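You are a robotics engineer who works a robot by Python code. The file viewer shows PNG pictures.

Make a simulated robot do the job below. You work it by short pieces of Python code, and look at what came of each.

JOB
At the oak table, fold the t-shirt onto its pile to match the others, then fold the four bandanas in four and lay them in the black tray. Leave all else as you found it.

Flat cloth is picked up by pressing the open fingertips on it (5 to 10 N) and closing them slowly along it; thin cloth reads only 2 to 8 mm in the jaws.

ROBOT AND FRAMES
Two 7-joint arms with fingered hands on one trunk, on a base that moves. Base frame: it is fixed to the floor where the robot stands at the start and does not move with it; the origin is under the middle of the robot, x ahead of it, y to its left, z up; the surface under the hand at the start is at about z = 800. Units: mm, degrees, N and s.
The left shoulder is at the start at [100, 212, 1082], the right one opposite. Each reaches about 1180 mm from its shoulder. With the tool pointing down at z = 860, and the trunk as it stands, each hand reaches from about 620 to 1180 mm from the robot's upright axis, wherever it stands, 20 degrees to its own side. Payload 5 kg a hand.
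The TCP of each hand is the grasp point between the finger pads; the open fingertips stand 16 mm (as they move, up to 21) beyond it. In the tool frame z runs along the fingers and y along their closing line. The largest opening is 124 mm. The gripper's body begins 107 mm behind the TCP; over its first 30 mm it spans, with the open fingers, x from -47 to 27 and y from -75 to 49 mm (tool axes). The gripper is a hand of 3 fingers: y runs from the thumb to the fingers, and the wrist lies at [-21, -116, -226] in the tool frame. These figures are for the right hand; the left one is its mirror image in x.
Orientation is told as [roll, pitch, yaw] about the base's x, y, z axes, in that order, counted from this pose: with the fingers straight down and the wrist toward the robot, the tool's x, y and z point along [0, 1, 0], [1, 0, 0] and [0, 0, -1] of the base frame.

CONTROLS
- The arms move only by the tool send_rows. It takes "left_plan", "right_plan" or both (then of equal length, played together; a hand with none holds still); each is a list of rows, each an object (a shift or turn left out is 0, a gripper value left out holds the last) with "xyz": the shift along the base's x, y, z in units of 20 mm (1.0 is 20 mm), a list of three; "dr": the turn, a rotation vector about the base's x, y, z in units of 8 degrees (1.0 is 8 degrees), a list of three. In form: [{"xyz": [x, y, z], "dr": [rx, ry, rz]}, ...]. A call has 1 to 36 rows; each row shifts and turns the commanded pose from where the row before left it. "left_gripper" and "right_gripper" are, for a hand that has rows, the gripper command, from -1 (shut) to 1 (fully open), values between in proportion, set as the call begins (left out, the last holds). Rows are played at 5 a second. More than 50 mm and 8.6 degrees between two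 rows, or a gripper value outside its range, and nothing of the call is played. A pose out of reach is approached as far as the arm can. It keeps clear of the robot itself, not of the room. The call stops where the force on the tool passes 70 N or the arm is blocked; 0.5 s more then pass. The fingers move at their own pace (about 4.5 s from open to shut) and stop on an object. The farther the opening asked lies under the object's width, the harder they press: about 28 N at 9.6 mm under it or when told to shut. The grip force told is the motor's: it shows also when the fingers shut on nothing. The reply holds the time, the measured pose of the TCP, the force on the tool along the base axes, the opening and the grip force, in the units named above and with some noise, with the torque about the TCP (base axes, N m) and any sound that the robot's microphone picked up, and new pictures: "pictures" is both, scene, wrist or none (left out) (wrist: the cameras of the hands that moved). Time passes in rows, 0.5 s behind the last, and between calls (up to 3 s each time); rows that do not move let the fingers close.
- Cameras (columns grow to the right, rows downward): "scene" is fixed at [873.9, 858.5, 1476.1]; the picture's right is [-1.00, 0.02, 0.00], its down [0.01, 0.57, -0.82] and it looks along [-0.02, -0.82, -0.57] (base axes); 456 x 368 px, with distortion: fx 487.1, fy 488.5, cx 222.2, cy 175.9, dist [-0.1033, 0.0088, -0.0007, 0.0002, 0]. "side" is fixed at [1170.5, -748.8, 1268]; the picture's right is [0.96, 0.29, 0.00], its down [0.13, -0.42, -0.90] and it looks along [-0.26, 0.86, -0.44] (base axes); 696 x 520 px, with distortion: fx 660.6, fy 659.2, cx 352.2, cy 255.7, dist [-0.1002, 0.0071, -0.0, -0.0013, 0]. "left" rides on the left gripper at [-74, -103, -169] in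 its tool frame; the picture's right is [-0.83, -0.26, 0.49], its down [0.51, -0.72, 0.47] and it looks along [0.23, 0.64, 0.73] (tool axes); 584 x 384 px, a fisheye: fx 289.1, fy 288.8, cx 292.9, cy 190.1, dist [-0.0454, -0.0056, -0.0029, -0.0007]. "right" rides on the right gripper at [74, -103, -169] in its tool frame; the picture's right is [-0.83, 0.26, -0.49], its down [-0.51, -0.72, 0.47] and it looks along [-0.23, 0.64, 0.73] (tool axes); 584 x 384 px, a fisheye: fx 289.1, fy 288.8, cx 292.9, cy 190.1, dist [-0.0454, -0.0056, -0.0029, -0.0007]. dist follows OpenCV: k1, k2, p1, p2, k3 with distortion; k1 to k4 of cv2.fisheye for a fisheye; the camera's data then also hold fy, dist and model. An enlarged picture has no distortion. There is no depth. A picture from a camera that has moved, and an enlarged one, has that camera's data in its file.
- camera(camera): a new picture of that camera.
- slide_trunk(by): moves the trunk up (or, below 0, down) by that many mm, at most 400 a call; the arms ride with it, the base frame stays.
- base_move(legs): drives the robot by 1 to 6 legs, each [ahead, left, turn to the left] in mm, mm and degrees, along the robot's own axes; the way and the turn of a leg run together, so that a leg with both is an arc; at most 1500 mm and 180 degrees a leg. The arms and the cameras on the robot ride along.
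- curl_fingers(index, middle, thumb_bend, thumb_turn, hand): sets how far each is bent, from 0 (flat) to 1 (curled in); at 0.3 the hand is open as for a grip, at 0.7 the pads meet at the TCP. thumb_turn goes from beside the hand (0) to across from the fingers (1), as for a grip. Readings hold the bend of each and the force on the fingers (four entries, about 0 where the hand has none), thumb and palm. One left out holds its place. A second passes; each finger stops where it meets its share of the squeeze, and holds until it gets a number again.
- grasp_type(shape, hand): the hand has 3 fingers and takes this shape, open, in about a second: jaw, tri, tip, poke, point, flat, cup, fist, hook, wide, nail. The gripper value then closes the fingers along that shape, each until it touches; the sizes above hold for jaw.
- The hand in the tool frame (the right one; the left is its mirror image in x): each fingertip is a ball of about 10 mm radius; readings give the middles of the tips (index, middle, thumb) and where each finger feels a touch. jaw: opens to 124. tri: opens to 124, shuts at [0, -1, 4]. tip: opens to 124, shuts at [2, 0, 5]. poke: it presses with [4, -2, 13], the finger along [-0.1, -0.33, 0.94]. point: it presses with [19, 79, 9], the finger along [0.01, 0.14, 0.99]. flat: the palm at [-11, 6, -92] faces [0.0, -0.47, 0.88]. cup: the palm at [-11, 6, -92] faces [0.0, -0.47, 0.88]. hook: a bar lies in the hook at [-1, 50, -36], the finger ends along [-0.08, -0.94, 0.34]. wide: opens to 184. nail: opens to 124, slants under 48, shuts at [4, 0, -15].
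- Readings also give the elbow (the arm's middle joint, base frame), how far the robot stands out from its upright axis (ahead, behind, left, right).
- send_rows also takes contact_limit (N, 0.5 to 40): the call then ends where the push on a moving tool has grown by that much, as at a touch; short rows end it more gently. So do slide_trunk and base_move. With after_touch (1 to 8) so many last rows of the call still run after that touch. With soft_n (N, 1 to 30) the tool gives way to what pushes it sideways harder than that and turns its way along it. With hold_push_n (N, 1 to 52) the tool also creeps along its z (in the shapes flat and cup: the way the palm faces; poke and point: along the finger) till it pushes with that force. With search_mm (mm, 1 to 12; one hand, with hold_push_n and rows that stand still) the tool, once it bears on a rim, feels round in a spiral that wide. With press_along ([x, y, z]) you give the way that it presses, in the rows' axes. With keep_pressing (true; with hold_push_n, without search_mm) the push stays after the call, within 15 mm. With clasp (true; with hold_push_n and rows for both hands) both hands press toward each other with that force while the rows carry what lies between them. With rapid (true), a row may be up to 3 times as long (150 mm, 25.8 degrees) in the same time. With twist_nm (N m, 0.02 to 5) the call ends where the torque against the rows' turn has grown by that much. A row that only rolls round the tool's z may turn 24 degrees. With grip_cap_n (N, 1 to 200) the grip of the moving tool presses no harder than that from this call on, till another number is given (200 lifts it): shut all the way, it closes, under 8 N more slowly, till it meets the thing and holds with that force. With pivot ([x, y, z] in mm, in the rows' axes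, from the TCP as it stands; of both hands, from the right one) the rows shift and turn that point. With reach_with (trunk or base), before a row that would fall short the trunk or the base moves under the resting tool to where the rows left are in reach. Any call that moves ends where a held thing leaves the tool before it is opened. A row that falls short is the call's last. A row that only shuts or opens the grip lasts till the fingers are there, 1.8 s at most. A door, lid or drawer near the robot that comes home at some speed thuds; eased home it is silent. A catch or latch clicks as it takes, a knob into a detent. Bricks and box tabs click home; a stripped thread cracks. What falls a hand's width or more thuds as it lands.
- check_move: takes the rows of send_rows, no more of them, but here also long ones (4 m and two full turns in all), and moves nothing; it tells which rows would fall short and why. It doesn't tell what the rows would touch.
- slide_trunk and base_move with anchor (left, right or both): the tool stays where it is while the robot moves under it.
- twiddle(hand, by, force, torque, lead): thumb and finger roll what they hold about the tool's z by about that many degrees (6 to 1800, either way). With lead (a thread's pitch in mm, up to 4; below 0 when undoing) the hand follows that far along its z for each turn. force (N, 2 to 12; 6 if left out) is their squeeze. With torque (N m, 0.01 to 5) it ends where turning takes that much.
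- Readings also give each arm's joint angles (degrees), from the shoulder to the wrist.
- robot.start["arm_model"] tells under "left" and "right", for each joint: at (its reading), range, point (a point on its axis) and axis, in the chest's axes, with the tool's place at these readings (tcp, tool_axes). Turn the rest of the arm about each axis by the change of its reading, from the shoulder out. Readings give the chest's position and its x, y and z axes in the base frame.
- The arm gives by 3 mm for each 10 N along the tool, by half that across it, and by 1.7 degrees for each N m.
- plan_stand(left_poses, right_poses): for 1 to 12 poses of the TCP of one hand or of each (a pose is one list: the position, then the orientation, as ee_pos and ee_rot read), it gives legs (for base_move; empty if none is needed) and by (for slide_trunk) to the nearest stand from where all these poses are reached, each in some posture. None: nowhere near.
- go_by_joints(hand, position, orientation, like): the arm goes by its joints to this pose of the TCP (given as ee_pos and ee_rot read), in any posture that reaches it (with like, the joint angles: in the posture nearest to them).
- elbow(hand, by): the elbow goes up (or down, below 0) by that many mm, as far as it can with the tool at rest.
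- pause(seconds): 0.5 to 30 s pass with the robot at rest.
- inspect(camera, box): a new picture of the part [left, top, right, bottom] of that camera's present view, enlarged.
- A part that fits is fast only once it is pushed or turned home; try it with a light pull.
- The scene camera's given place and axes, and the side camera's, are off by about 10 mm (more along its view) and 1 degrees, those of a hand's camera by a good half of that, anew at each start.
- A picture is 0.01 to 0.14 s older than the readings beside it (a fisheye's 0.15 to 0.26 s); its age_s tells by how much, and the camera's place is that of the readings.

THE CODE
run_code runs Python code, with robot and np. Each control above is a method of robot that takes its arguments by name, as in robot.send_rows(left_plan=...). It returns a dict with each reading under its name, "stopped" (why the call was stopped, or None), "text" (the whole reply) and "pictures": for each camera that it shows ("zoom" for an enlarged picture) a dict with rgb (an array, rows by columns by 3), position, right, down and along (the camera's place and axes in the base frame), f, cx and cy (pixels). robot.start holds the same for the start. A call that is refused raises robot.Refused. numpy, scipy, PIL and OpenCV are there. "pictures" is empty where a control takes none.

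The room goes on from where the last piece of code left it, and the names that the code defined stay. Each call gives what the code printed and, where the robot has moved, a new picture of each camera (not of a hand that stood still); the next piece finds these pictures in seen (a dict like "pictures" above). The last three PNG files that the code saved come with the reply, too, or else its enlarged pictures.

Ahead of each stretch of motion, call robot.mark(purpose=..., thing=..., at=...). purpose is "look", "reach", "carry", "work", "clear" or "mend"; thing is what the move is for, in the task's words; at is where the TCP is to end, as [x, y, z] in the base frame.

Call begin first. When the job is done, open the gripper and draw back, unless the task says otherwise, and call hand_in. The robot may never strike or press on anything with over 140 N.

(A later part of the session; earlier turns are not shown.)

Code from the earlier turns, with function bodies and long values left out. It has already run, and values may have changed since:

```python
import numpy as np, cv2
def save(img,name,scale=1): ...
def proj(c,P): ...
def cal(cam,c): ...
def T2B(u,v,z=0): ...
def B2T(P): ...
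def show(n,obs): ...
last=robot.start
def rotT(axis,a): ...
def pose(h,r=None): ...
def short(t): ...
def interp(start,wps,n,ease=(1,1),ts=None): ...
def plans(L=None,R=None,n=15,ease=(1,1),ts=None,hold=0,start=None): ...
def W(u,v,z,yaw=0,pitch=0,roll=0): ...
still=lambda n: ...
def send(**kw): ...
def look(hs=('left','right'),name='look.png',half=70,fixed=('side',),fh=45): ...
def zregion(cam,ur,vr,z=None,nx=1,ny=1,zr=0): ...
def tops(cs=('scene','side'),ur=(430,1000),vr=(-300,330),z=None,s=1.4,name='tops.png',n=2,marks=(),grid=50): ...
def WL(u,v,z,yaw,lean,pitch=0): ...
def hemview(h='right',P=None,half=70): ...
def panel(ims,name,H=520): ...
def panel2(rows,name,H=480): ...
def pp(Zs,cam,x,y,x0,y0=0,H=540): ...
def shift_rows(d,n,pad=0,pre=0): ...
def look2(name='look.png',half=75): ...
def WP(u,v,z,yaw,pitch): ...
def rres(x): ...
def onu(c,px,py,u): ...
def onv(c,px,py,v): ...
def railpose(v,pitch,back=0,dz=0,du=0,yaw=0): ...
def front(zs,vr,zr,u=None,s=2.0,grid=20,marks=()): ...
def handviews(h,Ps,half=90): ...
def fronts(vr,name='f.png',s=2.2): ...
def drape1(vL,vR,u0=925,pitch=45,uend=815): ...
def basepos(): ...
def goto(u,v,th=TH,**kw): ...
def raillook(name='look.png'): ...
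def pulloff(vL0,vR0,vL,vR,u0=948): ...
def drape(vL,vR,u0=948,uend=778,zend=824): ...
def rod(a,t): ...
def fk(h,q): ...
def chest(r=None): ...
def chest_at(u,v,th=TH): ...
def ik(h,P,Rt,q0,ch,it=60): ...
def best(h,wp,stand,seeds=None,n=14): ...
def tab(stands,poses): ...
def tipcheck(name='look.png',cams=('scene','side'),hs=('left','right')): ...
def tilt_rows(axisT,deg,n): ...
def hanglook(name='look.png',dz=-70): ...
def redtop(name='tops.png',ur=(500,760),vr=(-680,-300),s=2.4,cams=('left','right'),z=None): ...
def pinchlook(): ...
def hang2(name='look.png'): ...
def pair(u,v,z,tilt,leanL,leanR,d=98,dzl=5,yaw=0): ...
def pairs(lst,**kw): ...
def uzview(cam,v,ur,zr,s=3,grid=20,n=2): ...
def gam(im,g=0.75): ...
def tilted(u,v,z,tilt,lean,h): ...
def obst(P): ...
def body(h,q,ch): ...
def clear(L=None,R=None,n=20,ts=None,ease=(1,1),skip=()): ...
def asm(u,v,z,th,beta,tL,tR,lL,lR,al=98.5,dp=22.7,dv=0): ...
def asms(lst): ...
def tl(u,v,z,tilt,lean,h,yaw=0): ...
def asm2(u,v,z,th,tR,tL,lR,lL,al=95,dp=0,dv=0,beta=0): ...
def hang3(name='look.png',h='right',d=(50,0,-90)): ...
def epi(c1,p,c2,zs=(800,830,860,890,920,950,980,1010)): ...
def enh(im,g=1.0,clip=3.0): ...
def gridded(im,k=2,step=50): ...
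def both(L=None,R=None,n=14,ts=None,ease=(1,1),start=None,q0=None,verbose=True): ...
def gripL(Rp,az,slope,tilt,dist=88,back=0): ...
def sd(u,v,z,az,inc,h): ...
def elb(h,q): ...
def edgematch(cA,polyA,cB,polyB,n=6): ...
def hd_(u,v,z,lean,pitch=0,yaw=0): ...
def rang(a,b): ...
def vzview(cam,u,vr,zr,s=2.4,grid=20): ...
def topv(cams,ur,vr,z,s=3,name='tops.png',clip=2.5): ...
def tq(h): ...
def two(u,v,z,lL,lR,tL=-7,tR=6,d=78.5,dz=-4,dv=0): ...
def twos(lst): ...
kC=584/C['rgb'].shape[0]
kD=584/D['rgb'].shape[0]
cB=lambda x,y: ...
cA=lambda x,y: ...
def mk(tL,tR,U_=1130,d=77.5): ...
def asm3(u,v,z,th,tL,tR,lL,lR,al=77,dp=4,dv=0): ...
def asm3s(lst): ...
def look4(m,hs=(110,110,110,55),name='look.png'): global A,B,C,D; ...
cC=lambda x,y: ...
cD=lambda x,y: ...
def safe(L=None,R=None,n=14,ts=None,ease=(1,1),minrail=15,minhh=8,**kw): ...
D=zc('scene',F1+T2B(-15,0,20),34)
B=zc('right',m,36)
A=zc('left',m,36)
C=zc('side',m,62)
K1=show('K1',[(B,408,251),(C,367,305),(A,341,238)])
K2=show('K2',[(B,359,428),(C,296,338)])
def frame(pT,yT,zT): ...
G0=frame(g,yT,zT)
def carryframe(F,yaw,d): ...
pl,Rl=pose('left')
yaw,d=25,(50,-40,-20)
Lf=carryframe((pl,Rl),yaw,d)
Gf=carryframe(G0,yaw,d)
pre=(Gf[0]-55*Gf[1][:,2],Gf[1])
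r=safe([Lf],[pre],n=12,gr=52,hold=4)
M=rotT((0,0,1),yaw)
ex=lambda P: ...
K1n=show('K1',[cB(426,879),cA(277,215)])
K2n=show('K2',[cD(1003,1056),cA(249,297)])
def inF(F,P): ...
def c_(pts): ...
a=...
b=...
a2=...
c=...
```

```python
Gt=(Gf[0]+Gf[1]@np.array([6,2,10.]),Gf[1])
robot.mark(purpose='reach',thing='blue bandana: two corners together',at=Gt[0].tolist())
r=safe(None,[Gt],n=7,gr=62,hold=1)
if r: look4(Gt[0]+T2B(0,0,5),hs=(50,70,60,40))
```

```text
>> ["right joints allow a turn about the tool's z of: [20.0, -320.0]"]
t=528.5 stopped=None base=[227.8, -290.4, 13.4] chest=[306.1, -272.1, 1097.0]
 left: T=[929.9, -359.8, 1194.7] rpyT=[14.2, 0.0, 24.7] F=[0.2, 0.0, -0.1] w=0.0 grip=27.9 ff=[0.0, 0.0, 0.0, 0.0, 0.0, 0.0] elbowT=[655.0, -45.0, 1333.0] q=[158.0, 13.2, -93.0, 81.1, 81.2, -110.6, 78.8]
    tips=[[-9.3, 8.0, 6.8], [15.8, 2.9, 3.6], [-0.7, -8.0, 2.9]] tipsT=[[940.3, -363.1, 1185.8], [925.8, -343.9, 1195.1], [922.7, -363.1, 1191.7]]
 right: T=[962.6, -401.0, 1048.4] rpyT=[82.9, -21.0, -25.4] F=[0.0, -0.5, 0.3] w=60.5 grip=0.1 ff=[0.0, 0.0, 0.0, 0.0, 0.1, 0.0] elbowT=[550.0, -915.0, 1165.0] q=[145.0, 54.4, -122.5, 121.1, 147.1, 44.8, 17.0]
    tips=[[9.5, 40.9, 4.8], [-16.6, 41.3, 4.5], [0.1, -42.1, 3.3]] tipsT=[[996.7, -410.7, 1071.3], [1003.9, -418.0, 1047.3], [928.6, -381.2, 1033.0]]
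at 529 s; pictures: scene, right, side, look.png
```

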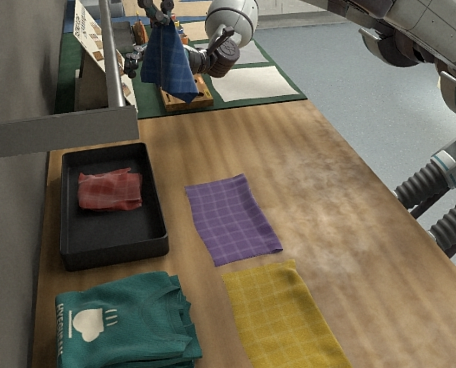

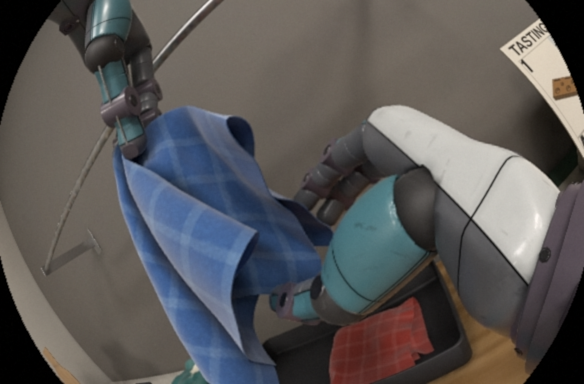

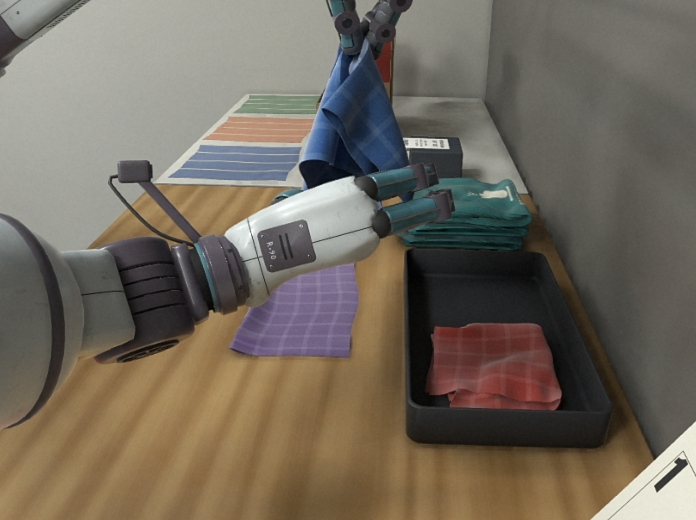

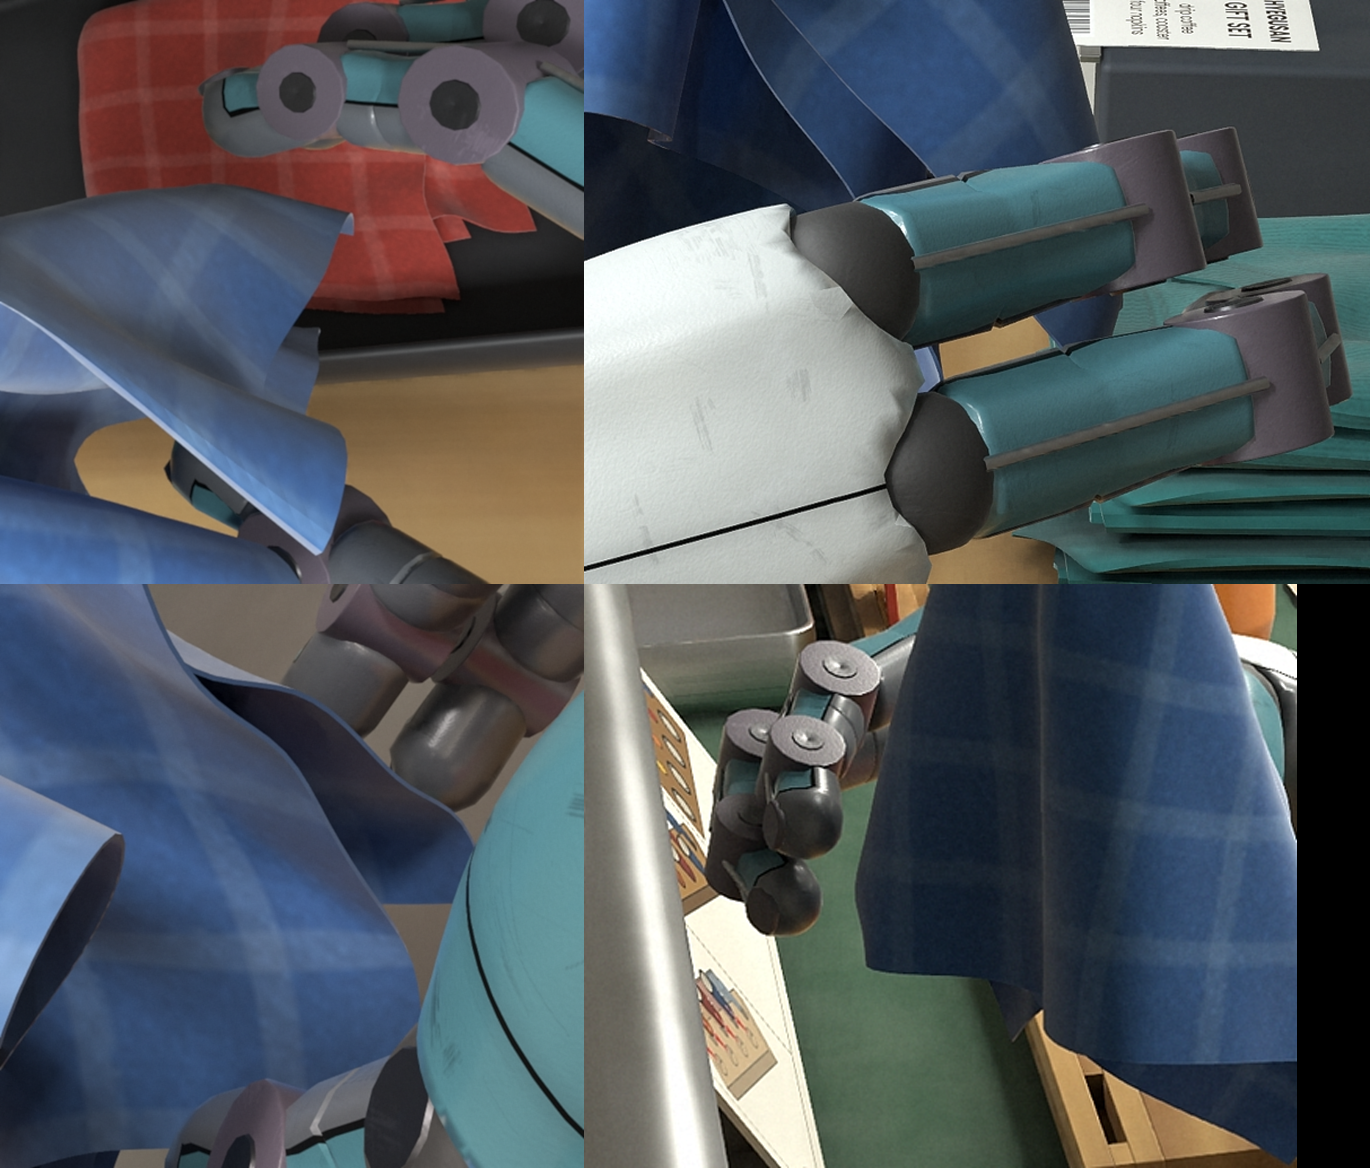

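```python
r=send(right_plan=[{'xyz':[0,0,0]}]*13,right_gripper=-1)
look4(pose('right')[0]+T2B(0,0,5),hs=(50,70,60,40))
```

```text
t=534.3 stopped=None base=[227.8, -290.5, 13.4] chest=[306.0, -272.1, 1097.0]
 left: T=[929.9, -359.8, 1194.7] rpyT=[14.2, 0.0, 24.7] F=[0.0, 0.0, -0.2] w=0.0 grip=27.7 ff=[0.1, 0.0, 0.0, 0.0, 0.0, 0.1] elbowT=[655.0, -45.0, 1333.0] q=[158.0, 13.2, -93.0, 81.1, 81.2, -110.6, 78.8]
    tips=[[-9.3, 8.0, 6.8], [15.8, 2.9, 3.6], [-0.7, -8.0, 2.9]] tipsT=[[940.3, -363.1, 1185.8], [925.8, -343.9, 1195.1], [922.7, -363.1, 1191.7]]
 right: T=[962.3, -401.2, 1048.6] rpyT=[82.9, -21.0, -25.4] F=[-0.3, -0.3, 0.4] w=0.0 grip=27.6 ff=[0.0, 0.0, 0.0, 0.0, 0.0, 0.0] elbowT=[550.0, -915.0, 1165.0] q=[145.1, 54.4, -122.5, 121.1, 147.1, 44.9, 16.9]
    tips=[[9.8, 7.0, 4.9], [-12.7, 0.4, 3.9], [2.3, -10.2, 5.1]] tipsT=[[967.9, -397.1, 1059.6], [967.9, -401.3, 1036.5], [955.5, -392.0, 1046.5]]
at 534 s; pictures: scene, right, side, look.png
```

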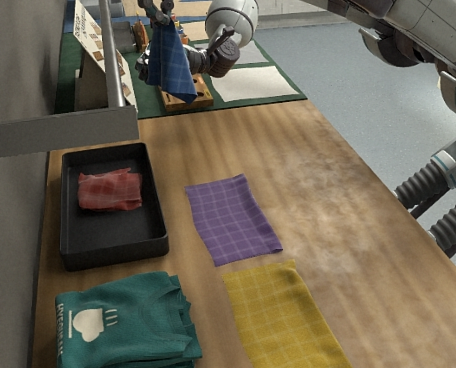

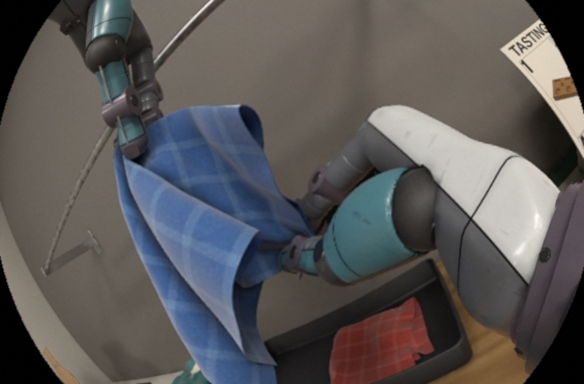

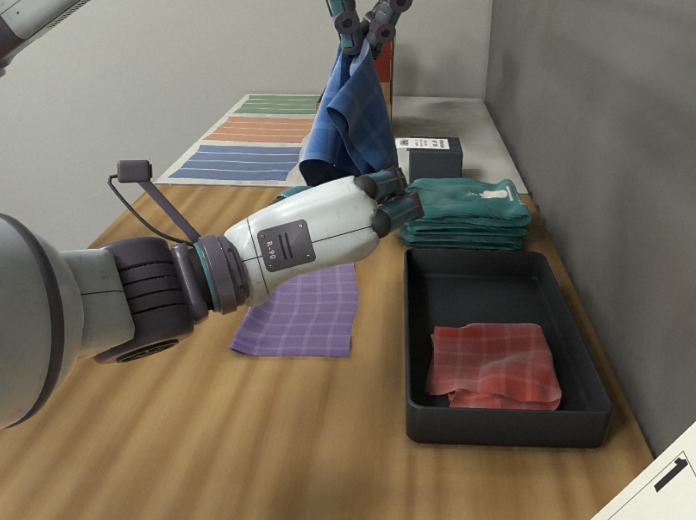

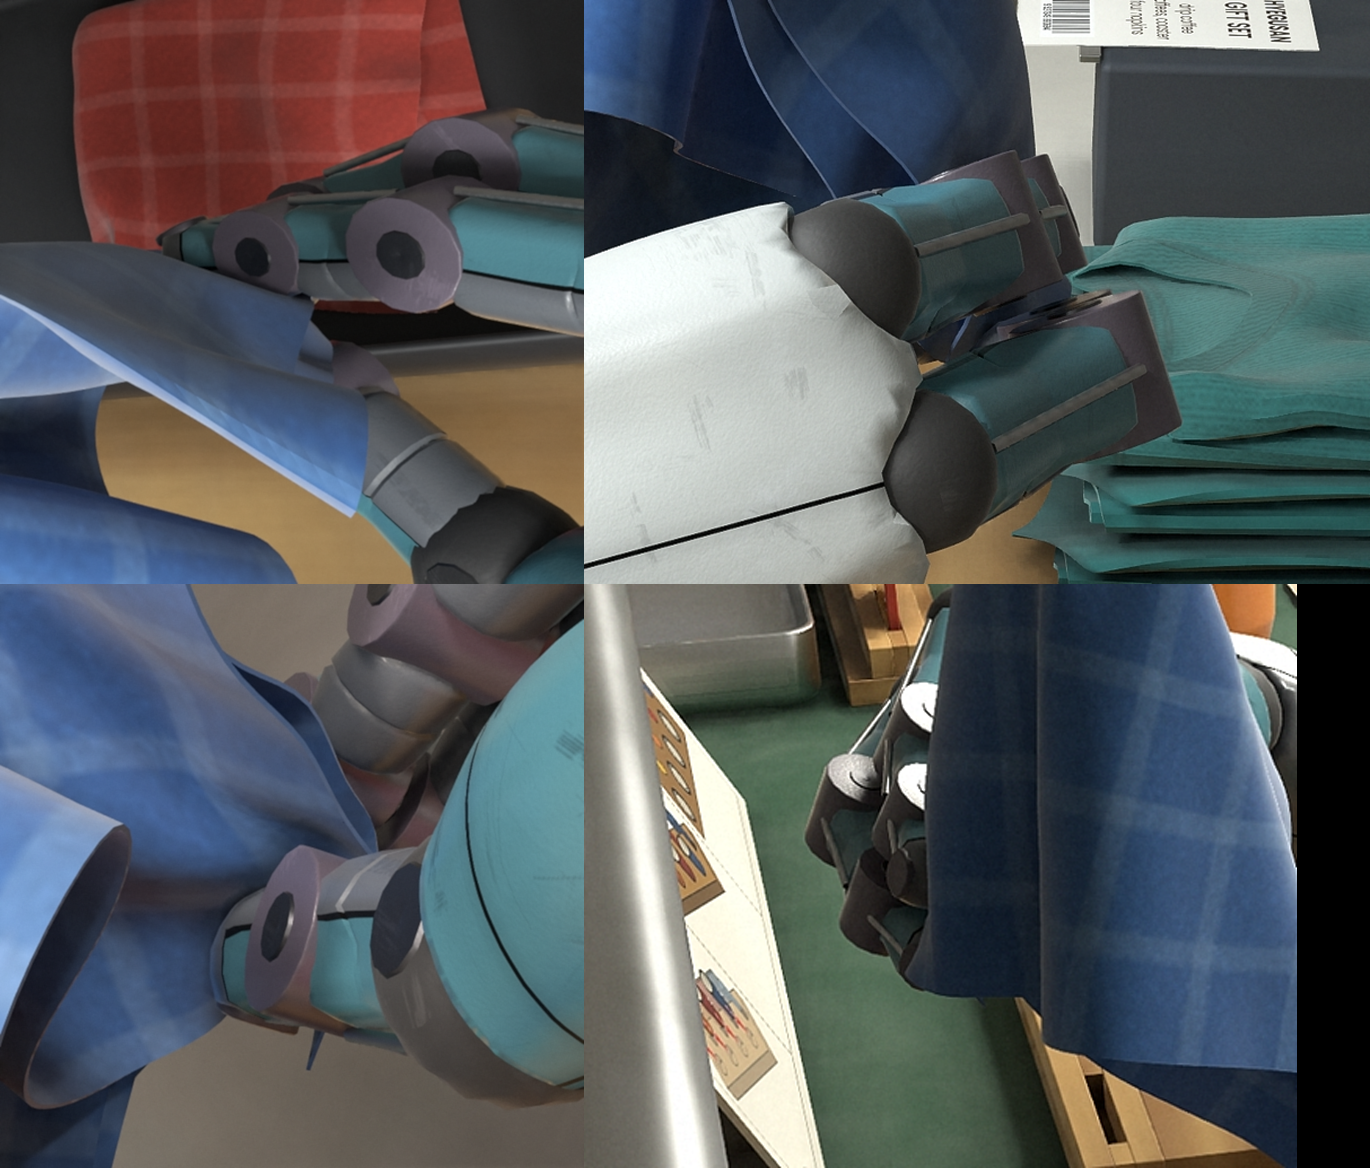

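```python
pr,Rr=pose('right'); pl,Rl=pose('left'); cen=Rr.T@(pl-pr); print(np.round(cen))
def RT(F): return [np.round(B2T(F[1][:,i]),2).tolist() for i in range(3)]
print(RT((pr,Rr)),RT((pl,Rl)))
R2=tilted(915,-440,1160,45,-10,'right')
print(rang((pr,Rr),R2))
for R1,Lo in ((hd_(930,-445,1135,-15,15,40),hd_(0,0,0,15,15,10)),(hd_(930,-445,1135,-15,15,40),hd_(0,0,0,25,10,0)),(hd_(930,-445,1140,-5,25,45),hd_(0,0,0,25,20,0))):
    n=14
    pathR=interp((pr,Rr),[R1],n); 
    pathLo=interp((pl,Rl),[Lo],n)
    Lw=[(p+R@(cen+(np.array([160,0,20])-cen)*(i+1)/n),pathLo[i][1]) for i,(p,R) in enumerate(pathR)]
    print(np.round(B2T(Lw[-1][0])),RT(R1))
    qs,en=both(Lw,pathR,n=n,ts=list(np.arange(1,n+1)/n),ease=(0,0)); print({h:(np.round(q).tolist(),elb(h,q)) for h,q in qs.items()})
    L2=tilted(800,-330,1075,70,10,'left')
    q2,e2=both([L2],[R2],n=16,start=en,q0=qs); print('   2',{h:(np.round(q).tolist(),elb(h,q)) for h,q in q2.items()})
```

```text
[155.   8.   4.]
[[-0.27, 0.26, 0.93], [0.84, -0.4, 0.36], [0.47, 0.88, -0.12]] [[-0.41, 0.88, 0.25], [0.91, 0.42, -0.0], [-0.1, 0.22, -0.97]]
132.9351483326328
[ 823. -326. 1156.] [[-0.67, 0.7, 0.25], [0.74, 0.62, 0.26], [0.03, 0.36, -0.93]]
hand-hand (116, 'cam', 'cam', 9) margin {'left': 5, 'right': 0} err {'left': np.float64(0.0), 'right': np.float64(0.0)} {'l:rail': (54, 'palm', 0)}
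{'left': ([153.0, 40.0, -84.0, 125.0, 67.0, -88.0, 99.0], ([598.0, 158.0, 1265.0], [645.0, -278.0, 1331.0])), 'right': ([170.0, 50.0, -122.0, 101.0, 133.0, -37.0, -2.0], ([508.0, -891.0, 1300.0], [853.0, -613.0, 1310.0]))}
hand-hand (88, 'fing', 'fing', 7) margin {'left': 3, 'right': 0} err {'left': np.float64(0.0), 'right': np.float64(0.0)} {}
   2 {'left': ([158.0, 54.0, -111.0, 141.0, 24.0, -32.0, 13.0], ([518.0, 249.0, 1234.0], [618.0, -177.0, 1164.0])), 'right': ([164.0, 56.0, -107.0, 111.0, 119.0, -35.0, -60.0], ([497.0, -922.0, 1256.0], [787.0, -593.0, 1318.0]))}
[ 823. -326. 1156.] [[-0.67, 0.7, 0.25], [0.74, 0.62, 0.26], [0.03, 0.36, -0.93]]
hand-hand (115, 'fing', 'fing', 12) margin {'left': 5, 'right': 0} err {'left': np.float64(0.0), 'right': np.float64(0.0)} {'l:rail': (54, 'palm', 0)}
{'left': ([146.0, 47.0, -78.0, 124.0, 73.0, -74.0, 89.0], ([581.0, 205.0, 1210.0], [675.0, -212.0, 1329.0])), 'right': ([170.0, 50.0, -122.0, 101.0, 133.0, -37.0, -2.0], ([508.0, -891.0, 1300.0], [853.0, -613.0, 1310.0]))}
hand-hand (86, 'fing', 'fing', 7) margin {'left': 3, 'right': 0} err {'left': np.float64(0.0), 'right': np.float64(0.0)} {}
   2 {'left': ([148.0, 56.0, -100.0, 141.0, 31.0, -35.0, 3.0], ([529.0, 257.0, 1188.0], [618.0, -177.0, 1164.0])), 'right': ([164.0, 56.0, -107.0, 111.0, 119.0, -35.0, -60.0], ([497.0, -922.0, 1256.0], [787.0, -593.0, 1318.0]))}
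[ 818. -329. 1135.] [[-0.73, 0.68, 0.08], [0.64, 0.64, 0.42], [0.24, 0.36, -0.9]]
hand-hand (113, 'fing', 'fing', 13) margin {'left': 5, 'right': 0} err {'left': np.float64(0.0), 'right': np.float64(0.0)} {'l:rail': (56, 'palm', 0)}
{'left': ([145.0, 49.0, -81.0, 131.0, 58.0, -71.0, 95.0], ([574.0, 216.0, 1199.0], [642.0, -215.0, 1279.0])), 'right': ([167.0, 55.0, -117.0, 107.0, 118.0, -29.0, 0.0], ([495.0, -917.0, 1272.0], [818.0, -615.0, 1293.0]))}
hand-hand (90, 'fing', 'fing', 7) margin {'left': 3, 'right': 3} err {'left': np.float64(0.0), 'right': np.float64(0.0)} {}
   2 {'left': ([154.0, 55.0, -107.0, 141.0, 27.0, -33.0, 9.0], ([522.0, 253.0, 1216.0], [618.0, -177.0, 1164.0])), 'right': ([160.0, 57.0, -103.0, 111.0, 117.0, -37.0, -58.0], ([504.0, -925.0, 1241.0], [787.0, -593.0, 1318.0]))}
at 534 s; pictures: none, as the robot has not moved
```

```python
def stage1(R1,Lo,n=14,c1=(160,0,20)):
    pathR=interp((pr,Rr),[R1],n); pathLo=interp((pl,Rl),[Lo],n)
    return [(p+R@(cen+(np.array(c1)-cen)*(i+1)/n),pathLo[i][1]) for i,(p,R) in enumerate(pathR)],pathR
for R1,Lo,R2,L2 in ((hd_(985,-445,1125,-15,28,40),hd_(0,0,0,22,20,5),tilted(1050,-400,1150,48,-12,'right'),tilted(875,-385,1050,76,0,'left')),
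                    (hd_(1000,-430,1125,-20,30,35),hd_(0,0,0,22,25,0),tilted(1060,-380,1145,50,-15,'right'),tilted(885,-365,1045,76,0,'left')),):
    n=14; Lw,Rw=stage1(R1,Lo,n)
    print(np.round(B2T(Lw[-1][0])),RT(R1))
    qs,en=both(Lw,Rw,n=n,ts=list(np.arange(1,n+1)/n),ease=(0,0)); print({h:(np.round(q).tolist(),elb(h,q)) for h,q in qs.items()})
    print(short(robot.check_move(**plans(Lw,Rw,n,ease=(0,0),ts=list(np.arange(1,n+1)/n)))['text']))
    mid=interp(en['left'],[L2],2,ease=(0,0))[0]
    Lm=(T2B(835,-320,1110),mid[1])
    q2,e2=both([Lm,L2],[interp(en['right'],[R2],2,ease=(0,0))[0],R2],n=18,ts=[0.5,1],start=en,q0=qs); print('   2',{h:(np.round(q).tolist(),elb(h,q)) for h,q in q2.items()},rang(en['left'],L2),rang(en['right'],R2))
    # level and carry
    u,v=B2T(R2[0])[:2]
    q3,e3=both([tilted(u-80,v,1065,80,0,'left')],None,n=6,start=e2,q0=q2)
    q4,e4=both([tilted(1022,-300,1112,38,30,'left')],[tilted(1137,-300,1107,28,-32,'right')],n=12,start=e3,q0=q3); print('   4',{h:(np.round(q).tolist(),elb(h,q)) for h,q in q4.items()})
```

```text
[ 874. -329. 1145.] [[-0.71, 0.66, 0.23], [0.68, 0.57, 0.47], [0.18, 0.49, -0.85]]
hand-hand (117, 'fing', 'fing', 12) margin {'left': 5, 'right': 13} err {'left': np.float64(0.0), 'right': np.float64(0.0)} {'l:rail': (54, 'palm', 0)}
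{'left': ([147.0, 44.0, -84.0, 124.0, 57.0, -74.0, 95.0], ([596.0, 186.0, 1219.0], [688.0, -241.0, 1294.0])), 'right': ([155.0, 54.0, -109.0, 98.0, 128.0, -28.0, -8.0], ([534.0, -909.0, 1226.0], [881.0, -635.0, 1258.0]))}
every row is in reach
hand-hand (120, 'fing', 'fing', 0) margin {'left': 6, 'right': 15} err {'left': np.float64(0.0), 'right': np.float64(0.0)} {'r:rail': (47, 'palm', 11)}
   2 {'left': ([152.0, 39.0, -112.0, 133.0, 12.0, -49.0, 21.0], ([610.0, 154.0, 1247.0], [661.0, -269.0, 1125.0])), 'right': ([146.0, 45.0, -93.0, 91.0, 119.0, -38.0, -71.0], ([600.0, -855.0, 1208.0], [918.0, -560.0, 1297.0]))} 115.56746012264107 72.07705686075302
hand-hand (85, 'fing', 'thumb', 5) margin {'left': 13, 'right': 24} err {'left': np.float64(0.0), 'right': np.float64(0.0)} {'r:rail': (48, 'palm', 0)}
hand-hand (49, 'fing', 'palm', 9) margin {'left': 0, 'right': 20} err {'left': np.float64(0.0), 'right': np.float64(0.0)} {'l:rail': (50, 'wrist', 11), 'r:rail': (-21, 'wrist', 6)}
   4 {'left': ([169.0, 32.0, -140.0, 87.0, 31.0, 41.0, 43.0], ([577.0, 117.0, 1345.0], [954.0, -87.0, 1233.0])), 'right': ([131.0, 24.0, -79.0, 54.0, 144.0, -58.0, -90.0], ([705.0, -704.0, 1132.0], [1095.0, -518.0, 1232.0]))}
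[ 895. -312. 1156.] [[-0.68, 0.67, 0.3], [0.71, 0.5, 0.5], [0.19, 0.55, -0.81]]
hand-hand (120, 'fing', 'fing', 12) margin {'left': 6, 'right': 13} err {'left': np.float64(0.0), 'right': np.float64(0.0)} {'l:rail': (53, 'palm', 0)}
{'left': ([145.0, 47.0, -84.0, 123.0, 54.0, -67.0, 88.0], ([580.0, 209.0, 1202.0], [705.0, -207.0, 1289.0])), 'right': ([154.0, 52.0, -109.0, 98.0, 128.0, -23.0, -5.0], ([544.0, -902.0, 1224.0], [890.0, -626.0, 1244.0]))}
every row is in reach
hand-hand (121, 'fing', 'cam', 13) margin {'left': 6, 'right': 16} err {'left': np.float64(0.0), 'right': np.float64(0.0)} {'r:rail': (45, 'palm', 9)}
   2 {'left': ([150.0, 42.0, -111.0, 132.0, 12.0, -46.0, 19.0], ([601.0, 175.0, 1229.0], [671.0, -249.0, 1120.0])), 'right': ([142.0, 43.0, -89.0, 90.0, 119.0, -36.0, -75.0], ([614.0, -846.0, 1187.0], [930.0, -550.0, 1282.0]))} 110.72078372554172 77.90407499406969
hand-hand (81, 'fing', 'thumb', 5) margin {'left': 13, 'right': 28} err {'left': np.float64(0.1), 'right': np.float64(0.0)} {'r:rail': (46, 'neck', 0)}
hand-hand (49, 'fing', 'palm', 9) margin {'left': 0, 'right': 22} err {'left': np.float64(0.0), 'right': np.float64(0.0)} {'l:rail': (50, 'wrist', 11), 'r:rail': (-17, 'wrist', 6)}
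   4 {'left': ([169.0, 32.0, -140.0, 87.0, 31.0, 41.0, 43.0], ([577.0, 117.0, 1346.0], [954.0, -87.0, 1233.0])), 'right': ([131.0, 24.0, -77.0, 54.0, 142.0, -59.0, -89.0], ([706.0, -703.0, 1128.0], [1095.0, -518.0, 1232.0]))}
at 534 s; pictures: scene, side
```

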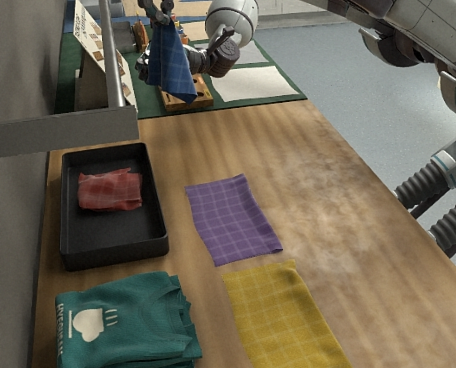

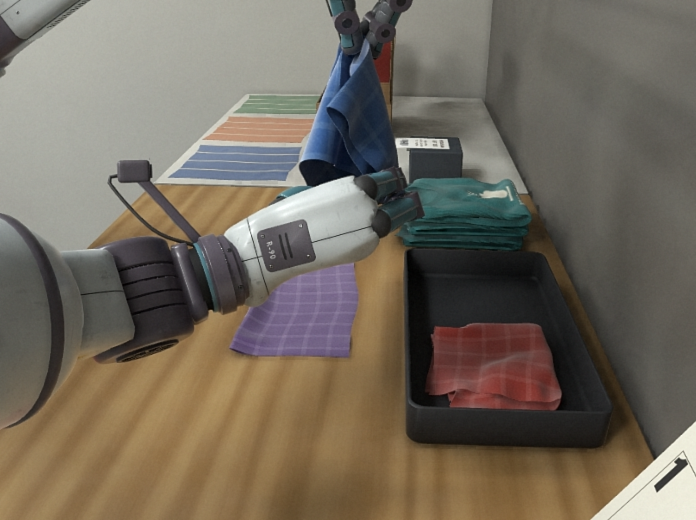

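```python
print(np.round(B2T(pose('left')[0]),1),np.round(B2T(pose('right')[0]),1),last['time_s'])
R1,Lo=hd_(985,-440,1128,-15,28,40),hd_(0,0,0,22,20,5)
n=16
pathR=interp((pr,Rr),[R1],n); pathLo=interp((pl,Rl),[Lo],n); c1=np.array([156,0,20.])
Lw=[(p+R@(cen+(c1-cen)*(i+1)/n),pathLo[i][1]) for i,(p,R) in enumerate(pathR)]
ts=list(np.arange(1,n+1)/n)
qs,en=both(Lw,pathR,n=n,ts=ts,ease=(0,0))
robot.mark(purpose='mend',thing='blue bandana: hang it from the two joined corners',at=R1[0].tolist())
r=safe(Lw,pathR,n=n,ts=ts,ease=(0,0),hold=1)
if r: look4((pose('right')[0]+pose('left')[0])/2+T2B(0,0,-70),hs=(150,170,150,75))
```

```text
[ 929.9 -359.8 1194.7] [ 962.3 -401.2 1048.6] 534.3
hand-hand (113, 'fing', 'fing', 15) margin {'left': 5, 'right': 12} err {'left': np.float64(0.0), 'right': np.float64(0.1)} {'l:rail': (53, 'palm', 0)}
>> ["left joints allow a turn about the tool's z of: [240.0, -90.0]", "right joints allow a turn about the tool's z of: [200.0, -160.0]"]
t=538.1 stopped=None base=[227.8, -290.5, 13.4] chest=[306.1, -272.2, 1096.4]
 left: T=[877.7, -327.4, 1147.0] rpyT=[-22.4, -19.8, 5.1] F=[0.2, -0.8, 0.6] w=0.0 grip=27.5 ff=[0.0, 0.0, 0.0, 0.1, 0.0, 0.0] elbowT=[595.0, 187.0, 1216.0] q=[146.6, 44.0, -83.8, 123.2, 57.6, -74.0, 94.5]
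    tips=[[-8.6, 6.5, 5.8], [15.8, 2.9, 3.6], [-0.5, -7.7, 3.2]] tipsT=[[885.4, -336.9, 1147.2], [882.4, -313.7, 1139.2], [871.5, -329.6, 1141.8]]
 right: T=[985.2, -440.3, 1128.6] rpyT=[15.0, -28.3, 39.9] F=[-1.3, 0.3, 0.3] w=0.0 grip=27.5 ff=[0.0, 0.1, 0.1, 0.0, 0.0, 0.1] elbowT=[540.0, -909.0, 1212.0] q=[152.0, 53.9, -103.7, 98.5, 122.9, -29.7, -4.2]
    tips=[[9.8, 7.0, 4.9], [-13.8, 1.2, 3.8], [2.2, -9.0, 4.7]] tipsT=[[983.8, -427.4, 1130.0], [996.5, -446.8, 1122.8], [978.4, -441.6, 1120.8]]
at 539 s; pictures: scene, right, left, side, look.png
```

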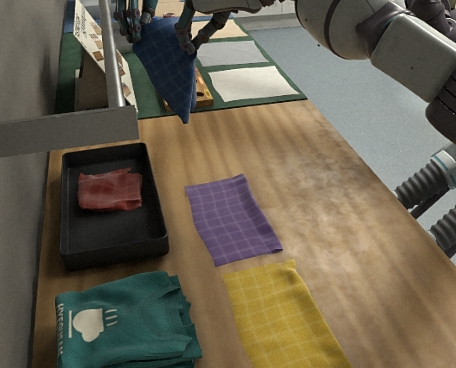

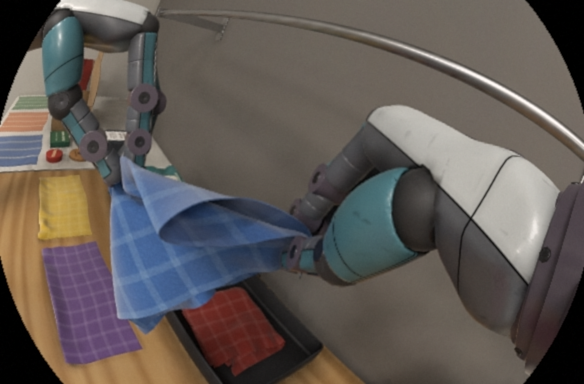

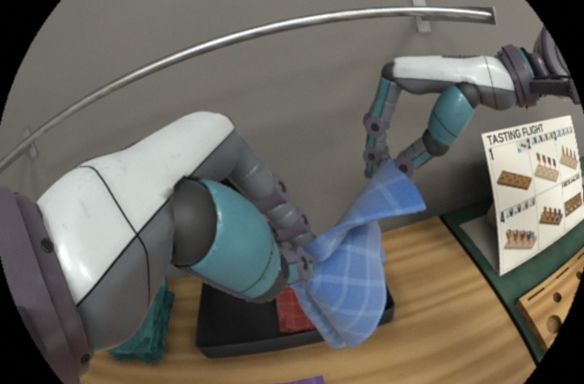

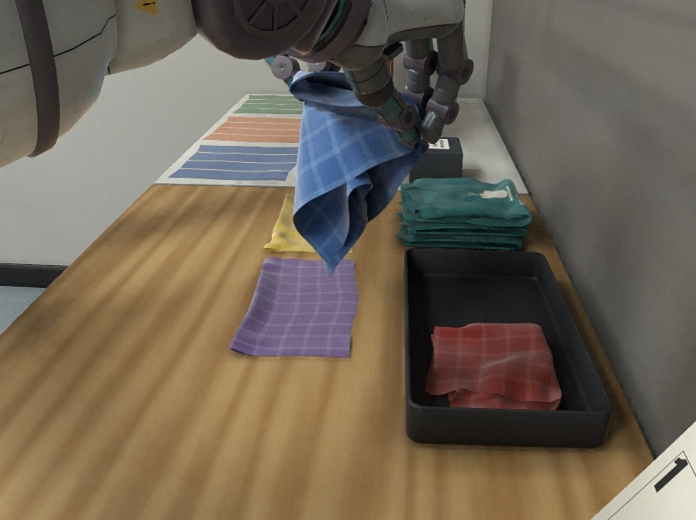

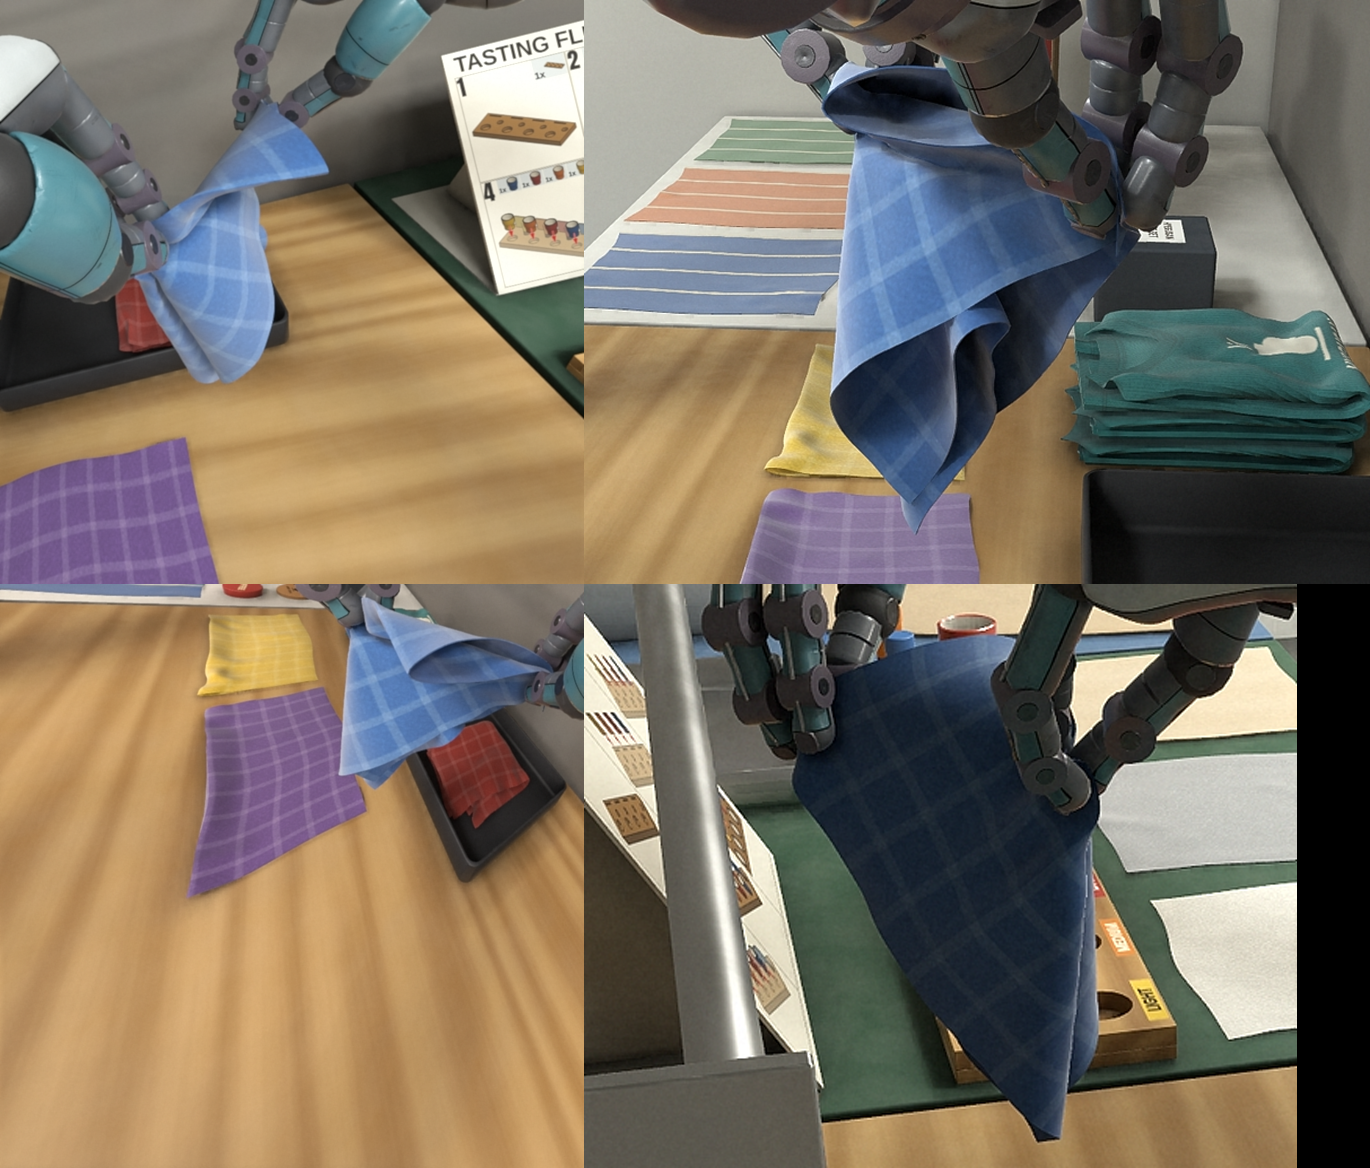

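```python
R2=tilted(1050,-400,1150,48,-12,'right'); L2=tilted(862,-392,1052,76,0,'left')
pL=pose('left'); pR=pose('right')
iL=interp(pL,[L2],10,ease=(0,0)); iR=interp(pR,[R2],10,ease=(0,0))
Lw=[(pL[0]-6*pL[1][:,2],pL[1]),(T2B(850,-300,1155),iL[1][1]),(T2B(835,-325,1105),iL[5][1]),L2]
Rw=[(pR[0]+(iR[0][0]-pR[0])*0.3,interp(pR,[R2],30,ease=(0,0))[0][1]),iR[2],iR[6],R2]
ts=[0.17,0.38,0.68,1]
qs,en=both(Lw,Rw,n=26,ts=ts); print({h:(np.round(q).tolist(),elb(h,q)) for h,q in qs.items()})
robot.mark(purpose='mend',thing='blue bandana: let the centre go, reach for the end of the fold',at=L2[0].tolist())
r=safe(Lw,Rw,n=26,ts=ts,gl=44,hold=3)
if r: look4(pose('right')[0]+T2B(-30,0,-130),hs=(170,170,150,85))
```

```text
hand-hand (113, 'fing', 'fing', 0) margin {'left': 6, 'right': 18} err {'left': np.float64(0.0), 'right': np.float64(0.0)} {'r:rail': (46, 'palm', 18)}
{'left': ([152.0, 38.0, -110.0, 134.0, 13.0, -51.0, 21.0], ([614.0, 150.0, 1244.0], [648.0, -276.0, 1127.0])), 'right': ([144.0, 45.0, -90.0, 91.0, 116.0, -40.0, -70.0], ([604.0, -855.0, 1195.0], [918.0, -560.0, 1297.0]))}
>> ["left joints allow a turn about the tool's z of: [220.0, -200.0]", "right joints allow a turn about the tool's z of: [20.0, -140.0]"]
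t=545.0 stopped=None base=[227.8, -290.4, 13.4] chest=[306.1, -272.1, 1096.8]
 left: T=[861.8, -391.7, 1052.4] rpyT=[76.1, 0.1, -90.0] F=[-1.8, -0.4, 0.1] w=45.3 grip=0.0 ff=[0.0, 0.0, 0.0, 0.0, 0.1, 0.0] elbowT=[614.0, 151.0, 1244.0] q=[151.6, 38.3, -110.2, 134.0, 13.2, -51.1, 20.3]
    tips=[[-9.2, 31.9, 4.5], [15.5, 32.1, 4.4], [-0.2, -33.3, 3.3]] tipsT=[[864.0, -423.6, 1042.3], [869.8, -423.8, 1066.3], [865.0, -358.4, 1051.5]]
 right: T=[1049.8, -399.8, 1150.0] rpyT=[-48.4, -7.9, 98.6] F=[-0.2, -0.3, 0.1] w=0.0 grip=27.5 ff=[0.1, 0.0, 0.0, 0.0, 0.1, 0.0] elbowT=[604.0, -855.0, 1195.0] q=[143.7, 44.7, -89.4, 91.0, 115.2, -39.8, -69.2]
    tips=[[9.8, 7.0, 4.9], [-13.8, 1.2, 3.8], [2.2, -9.0, 4.7]] tipsT=[[1045.8, -391.9, 1140.5], [1061.7, -397.9, 1157.9], [1053.1, -407.6, 1144.0]]
at 545 s; pictures: scene, right, left, side, look.png
```

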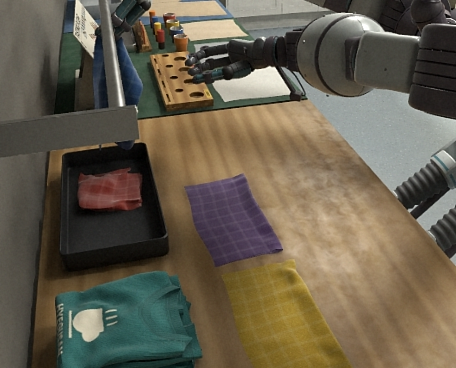

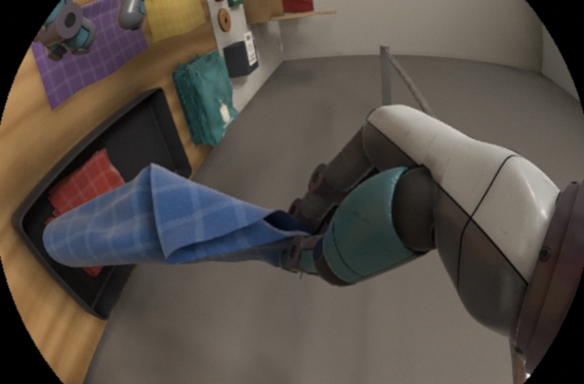

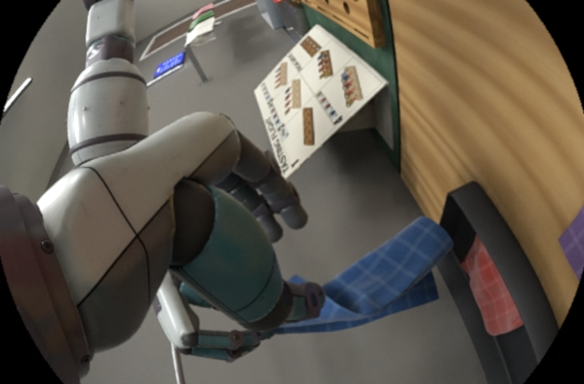

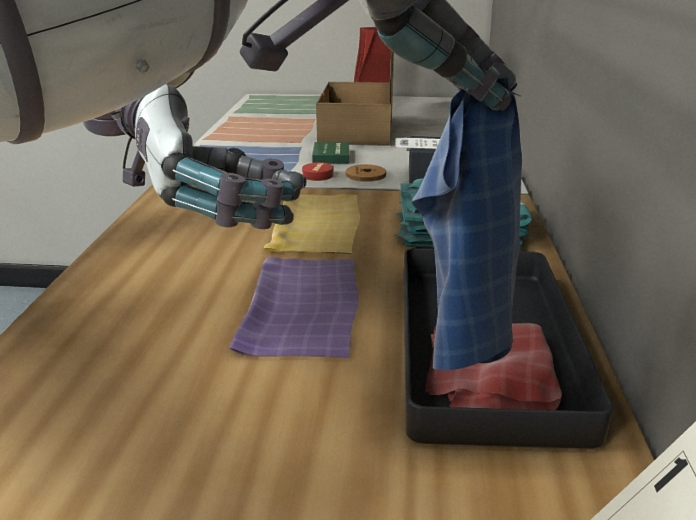

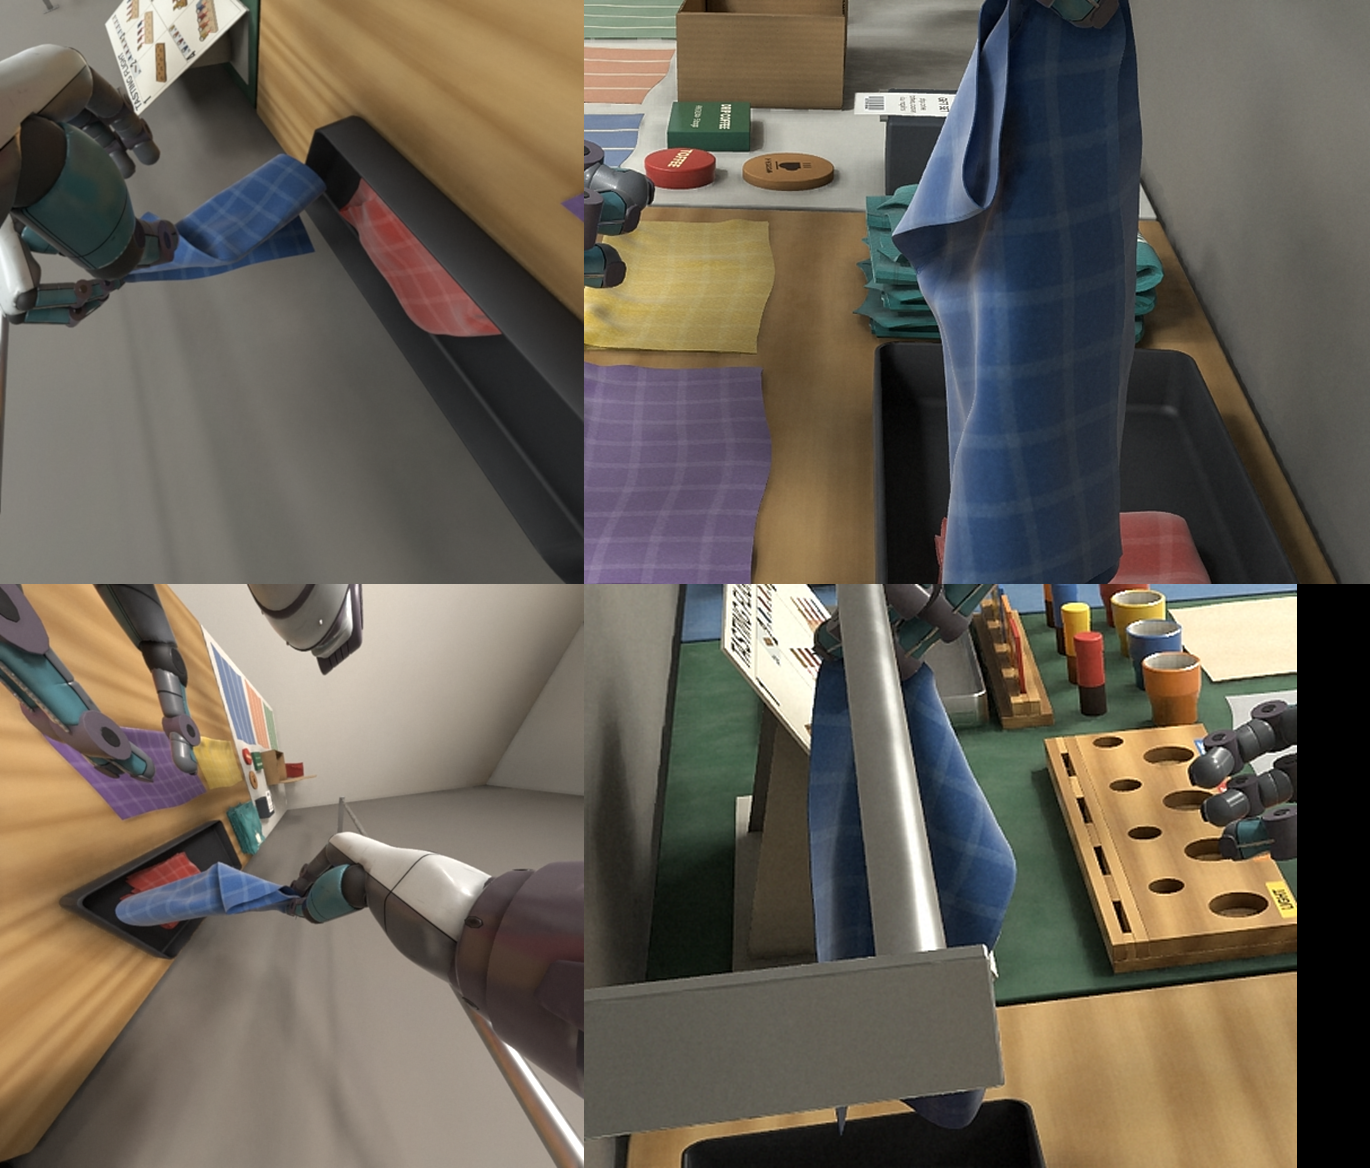

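```python
m=pose('right')[0]+T2B(-40,0,-75)
B=robot.inspect(camera='right',box=[125,140,325,290])['pictures']['zoom']; B=cal('right',B)
C=robot.inspect(camera='side',box=[385,80,555,240])['pictures']['zoom']; C=cal('side',C)
A=robot.inspect(camera='left',box=[260,200,470,350])['pictures']['zoom']; A=cal('left',A)
print(A['rgb'].shape,B['rgb'].shape,C['rgb'].shape)
save(gridded(enh(B['rgb'],clip=2.5),2),'b.png'); save(gridded(enh(C['rgb'],clip=2.5),2),'c.png'); save(gridded(enh(A['rgb'],clip=2.5),2),'a.png')
```

```text
(584, 584, 3) (584, 584, 3) (517, 696, 3)
at 545 s; pictures: b.png, c.png, a.png
```

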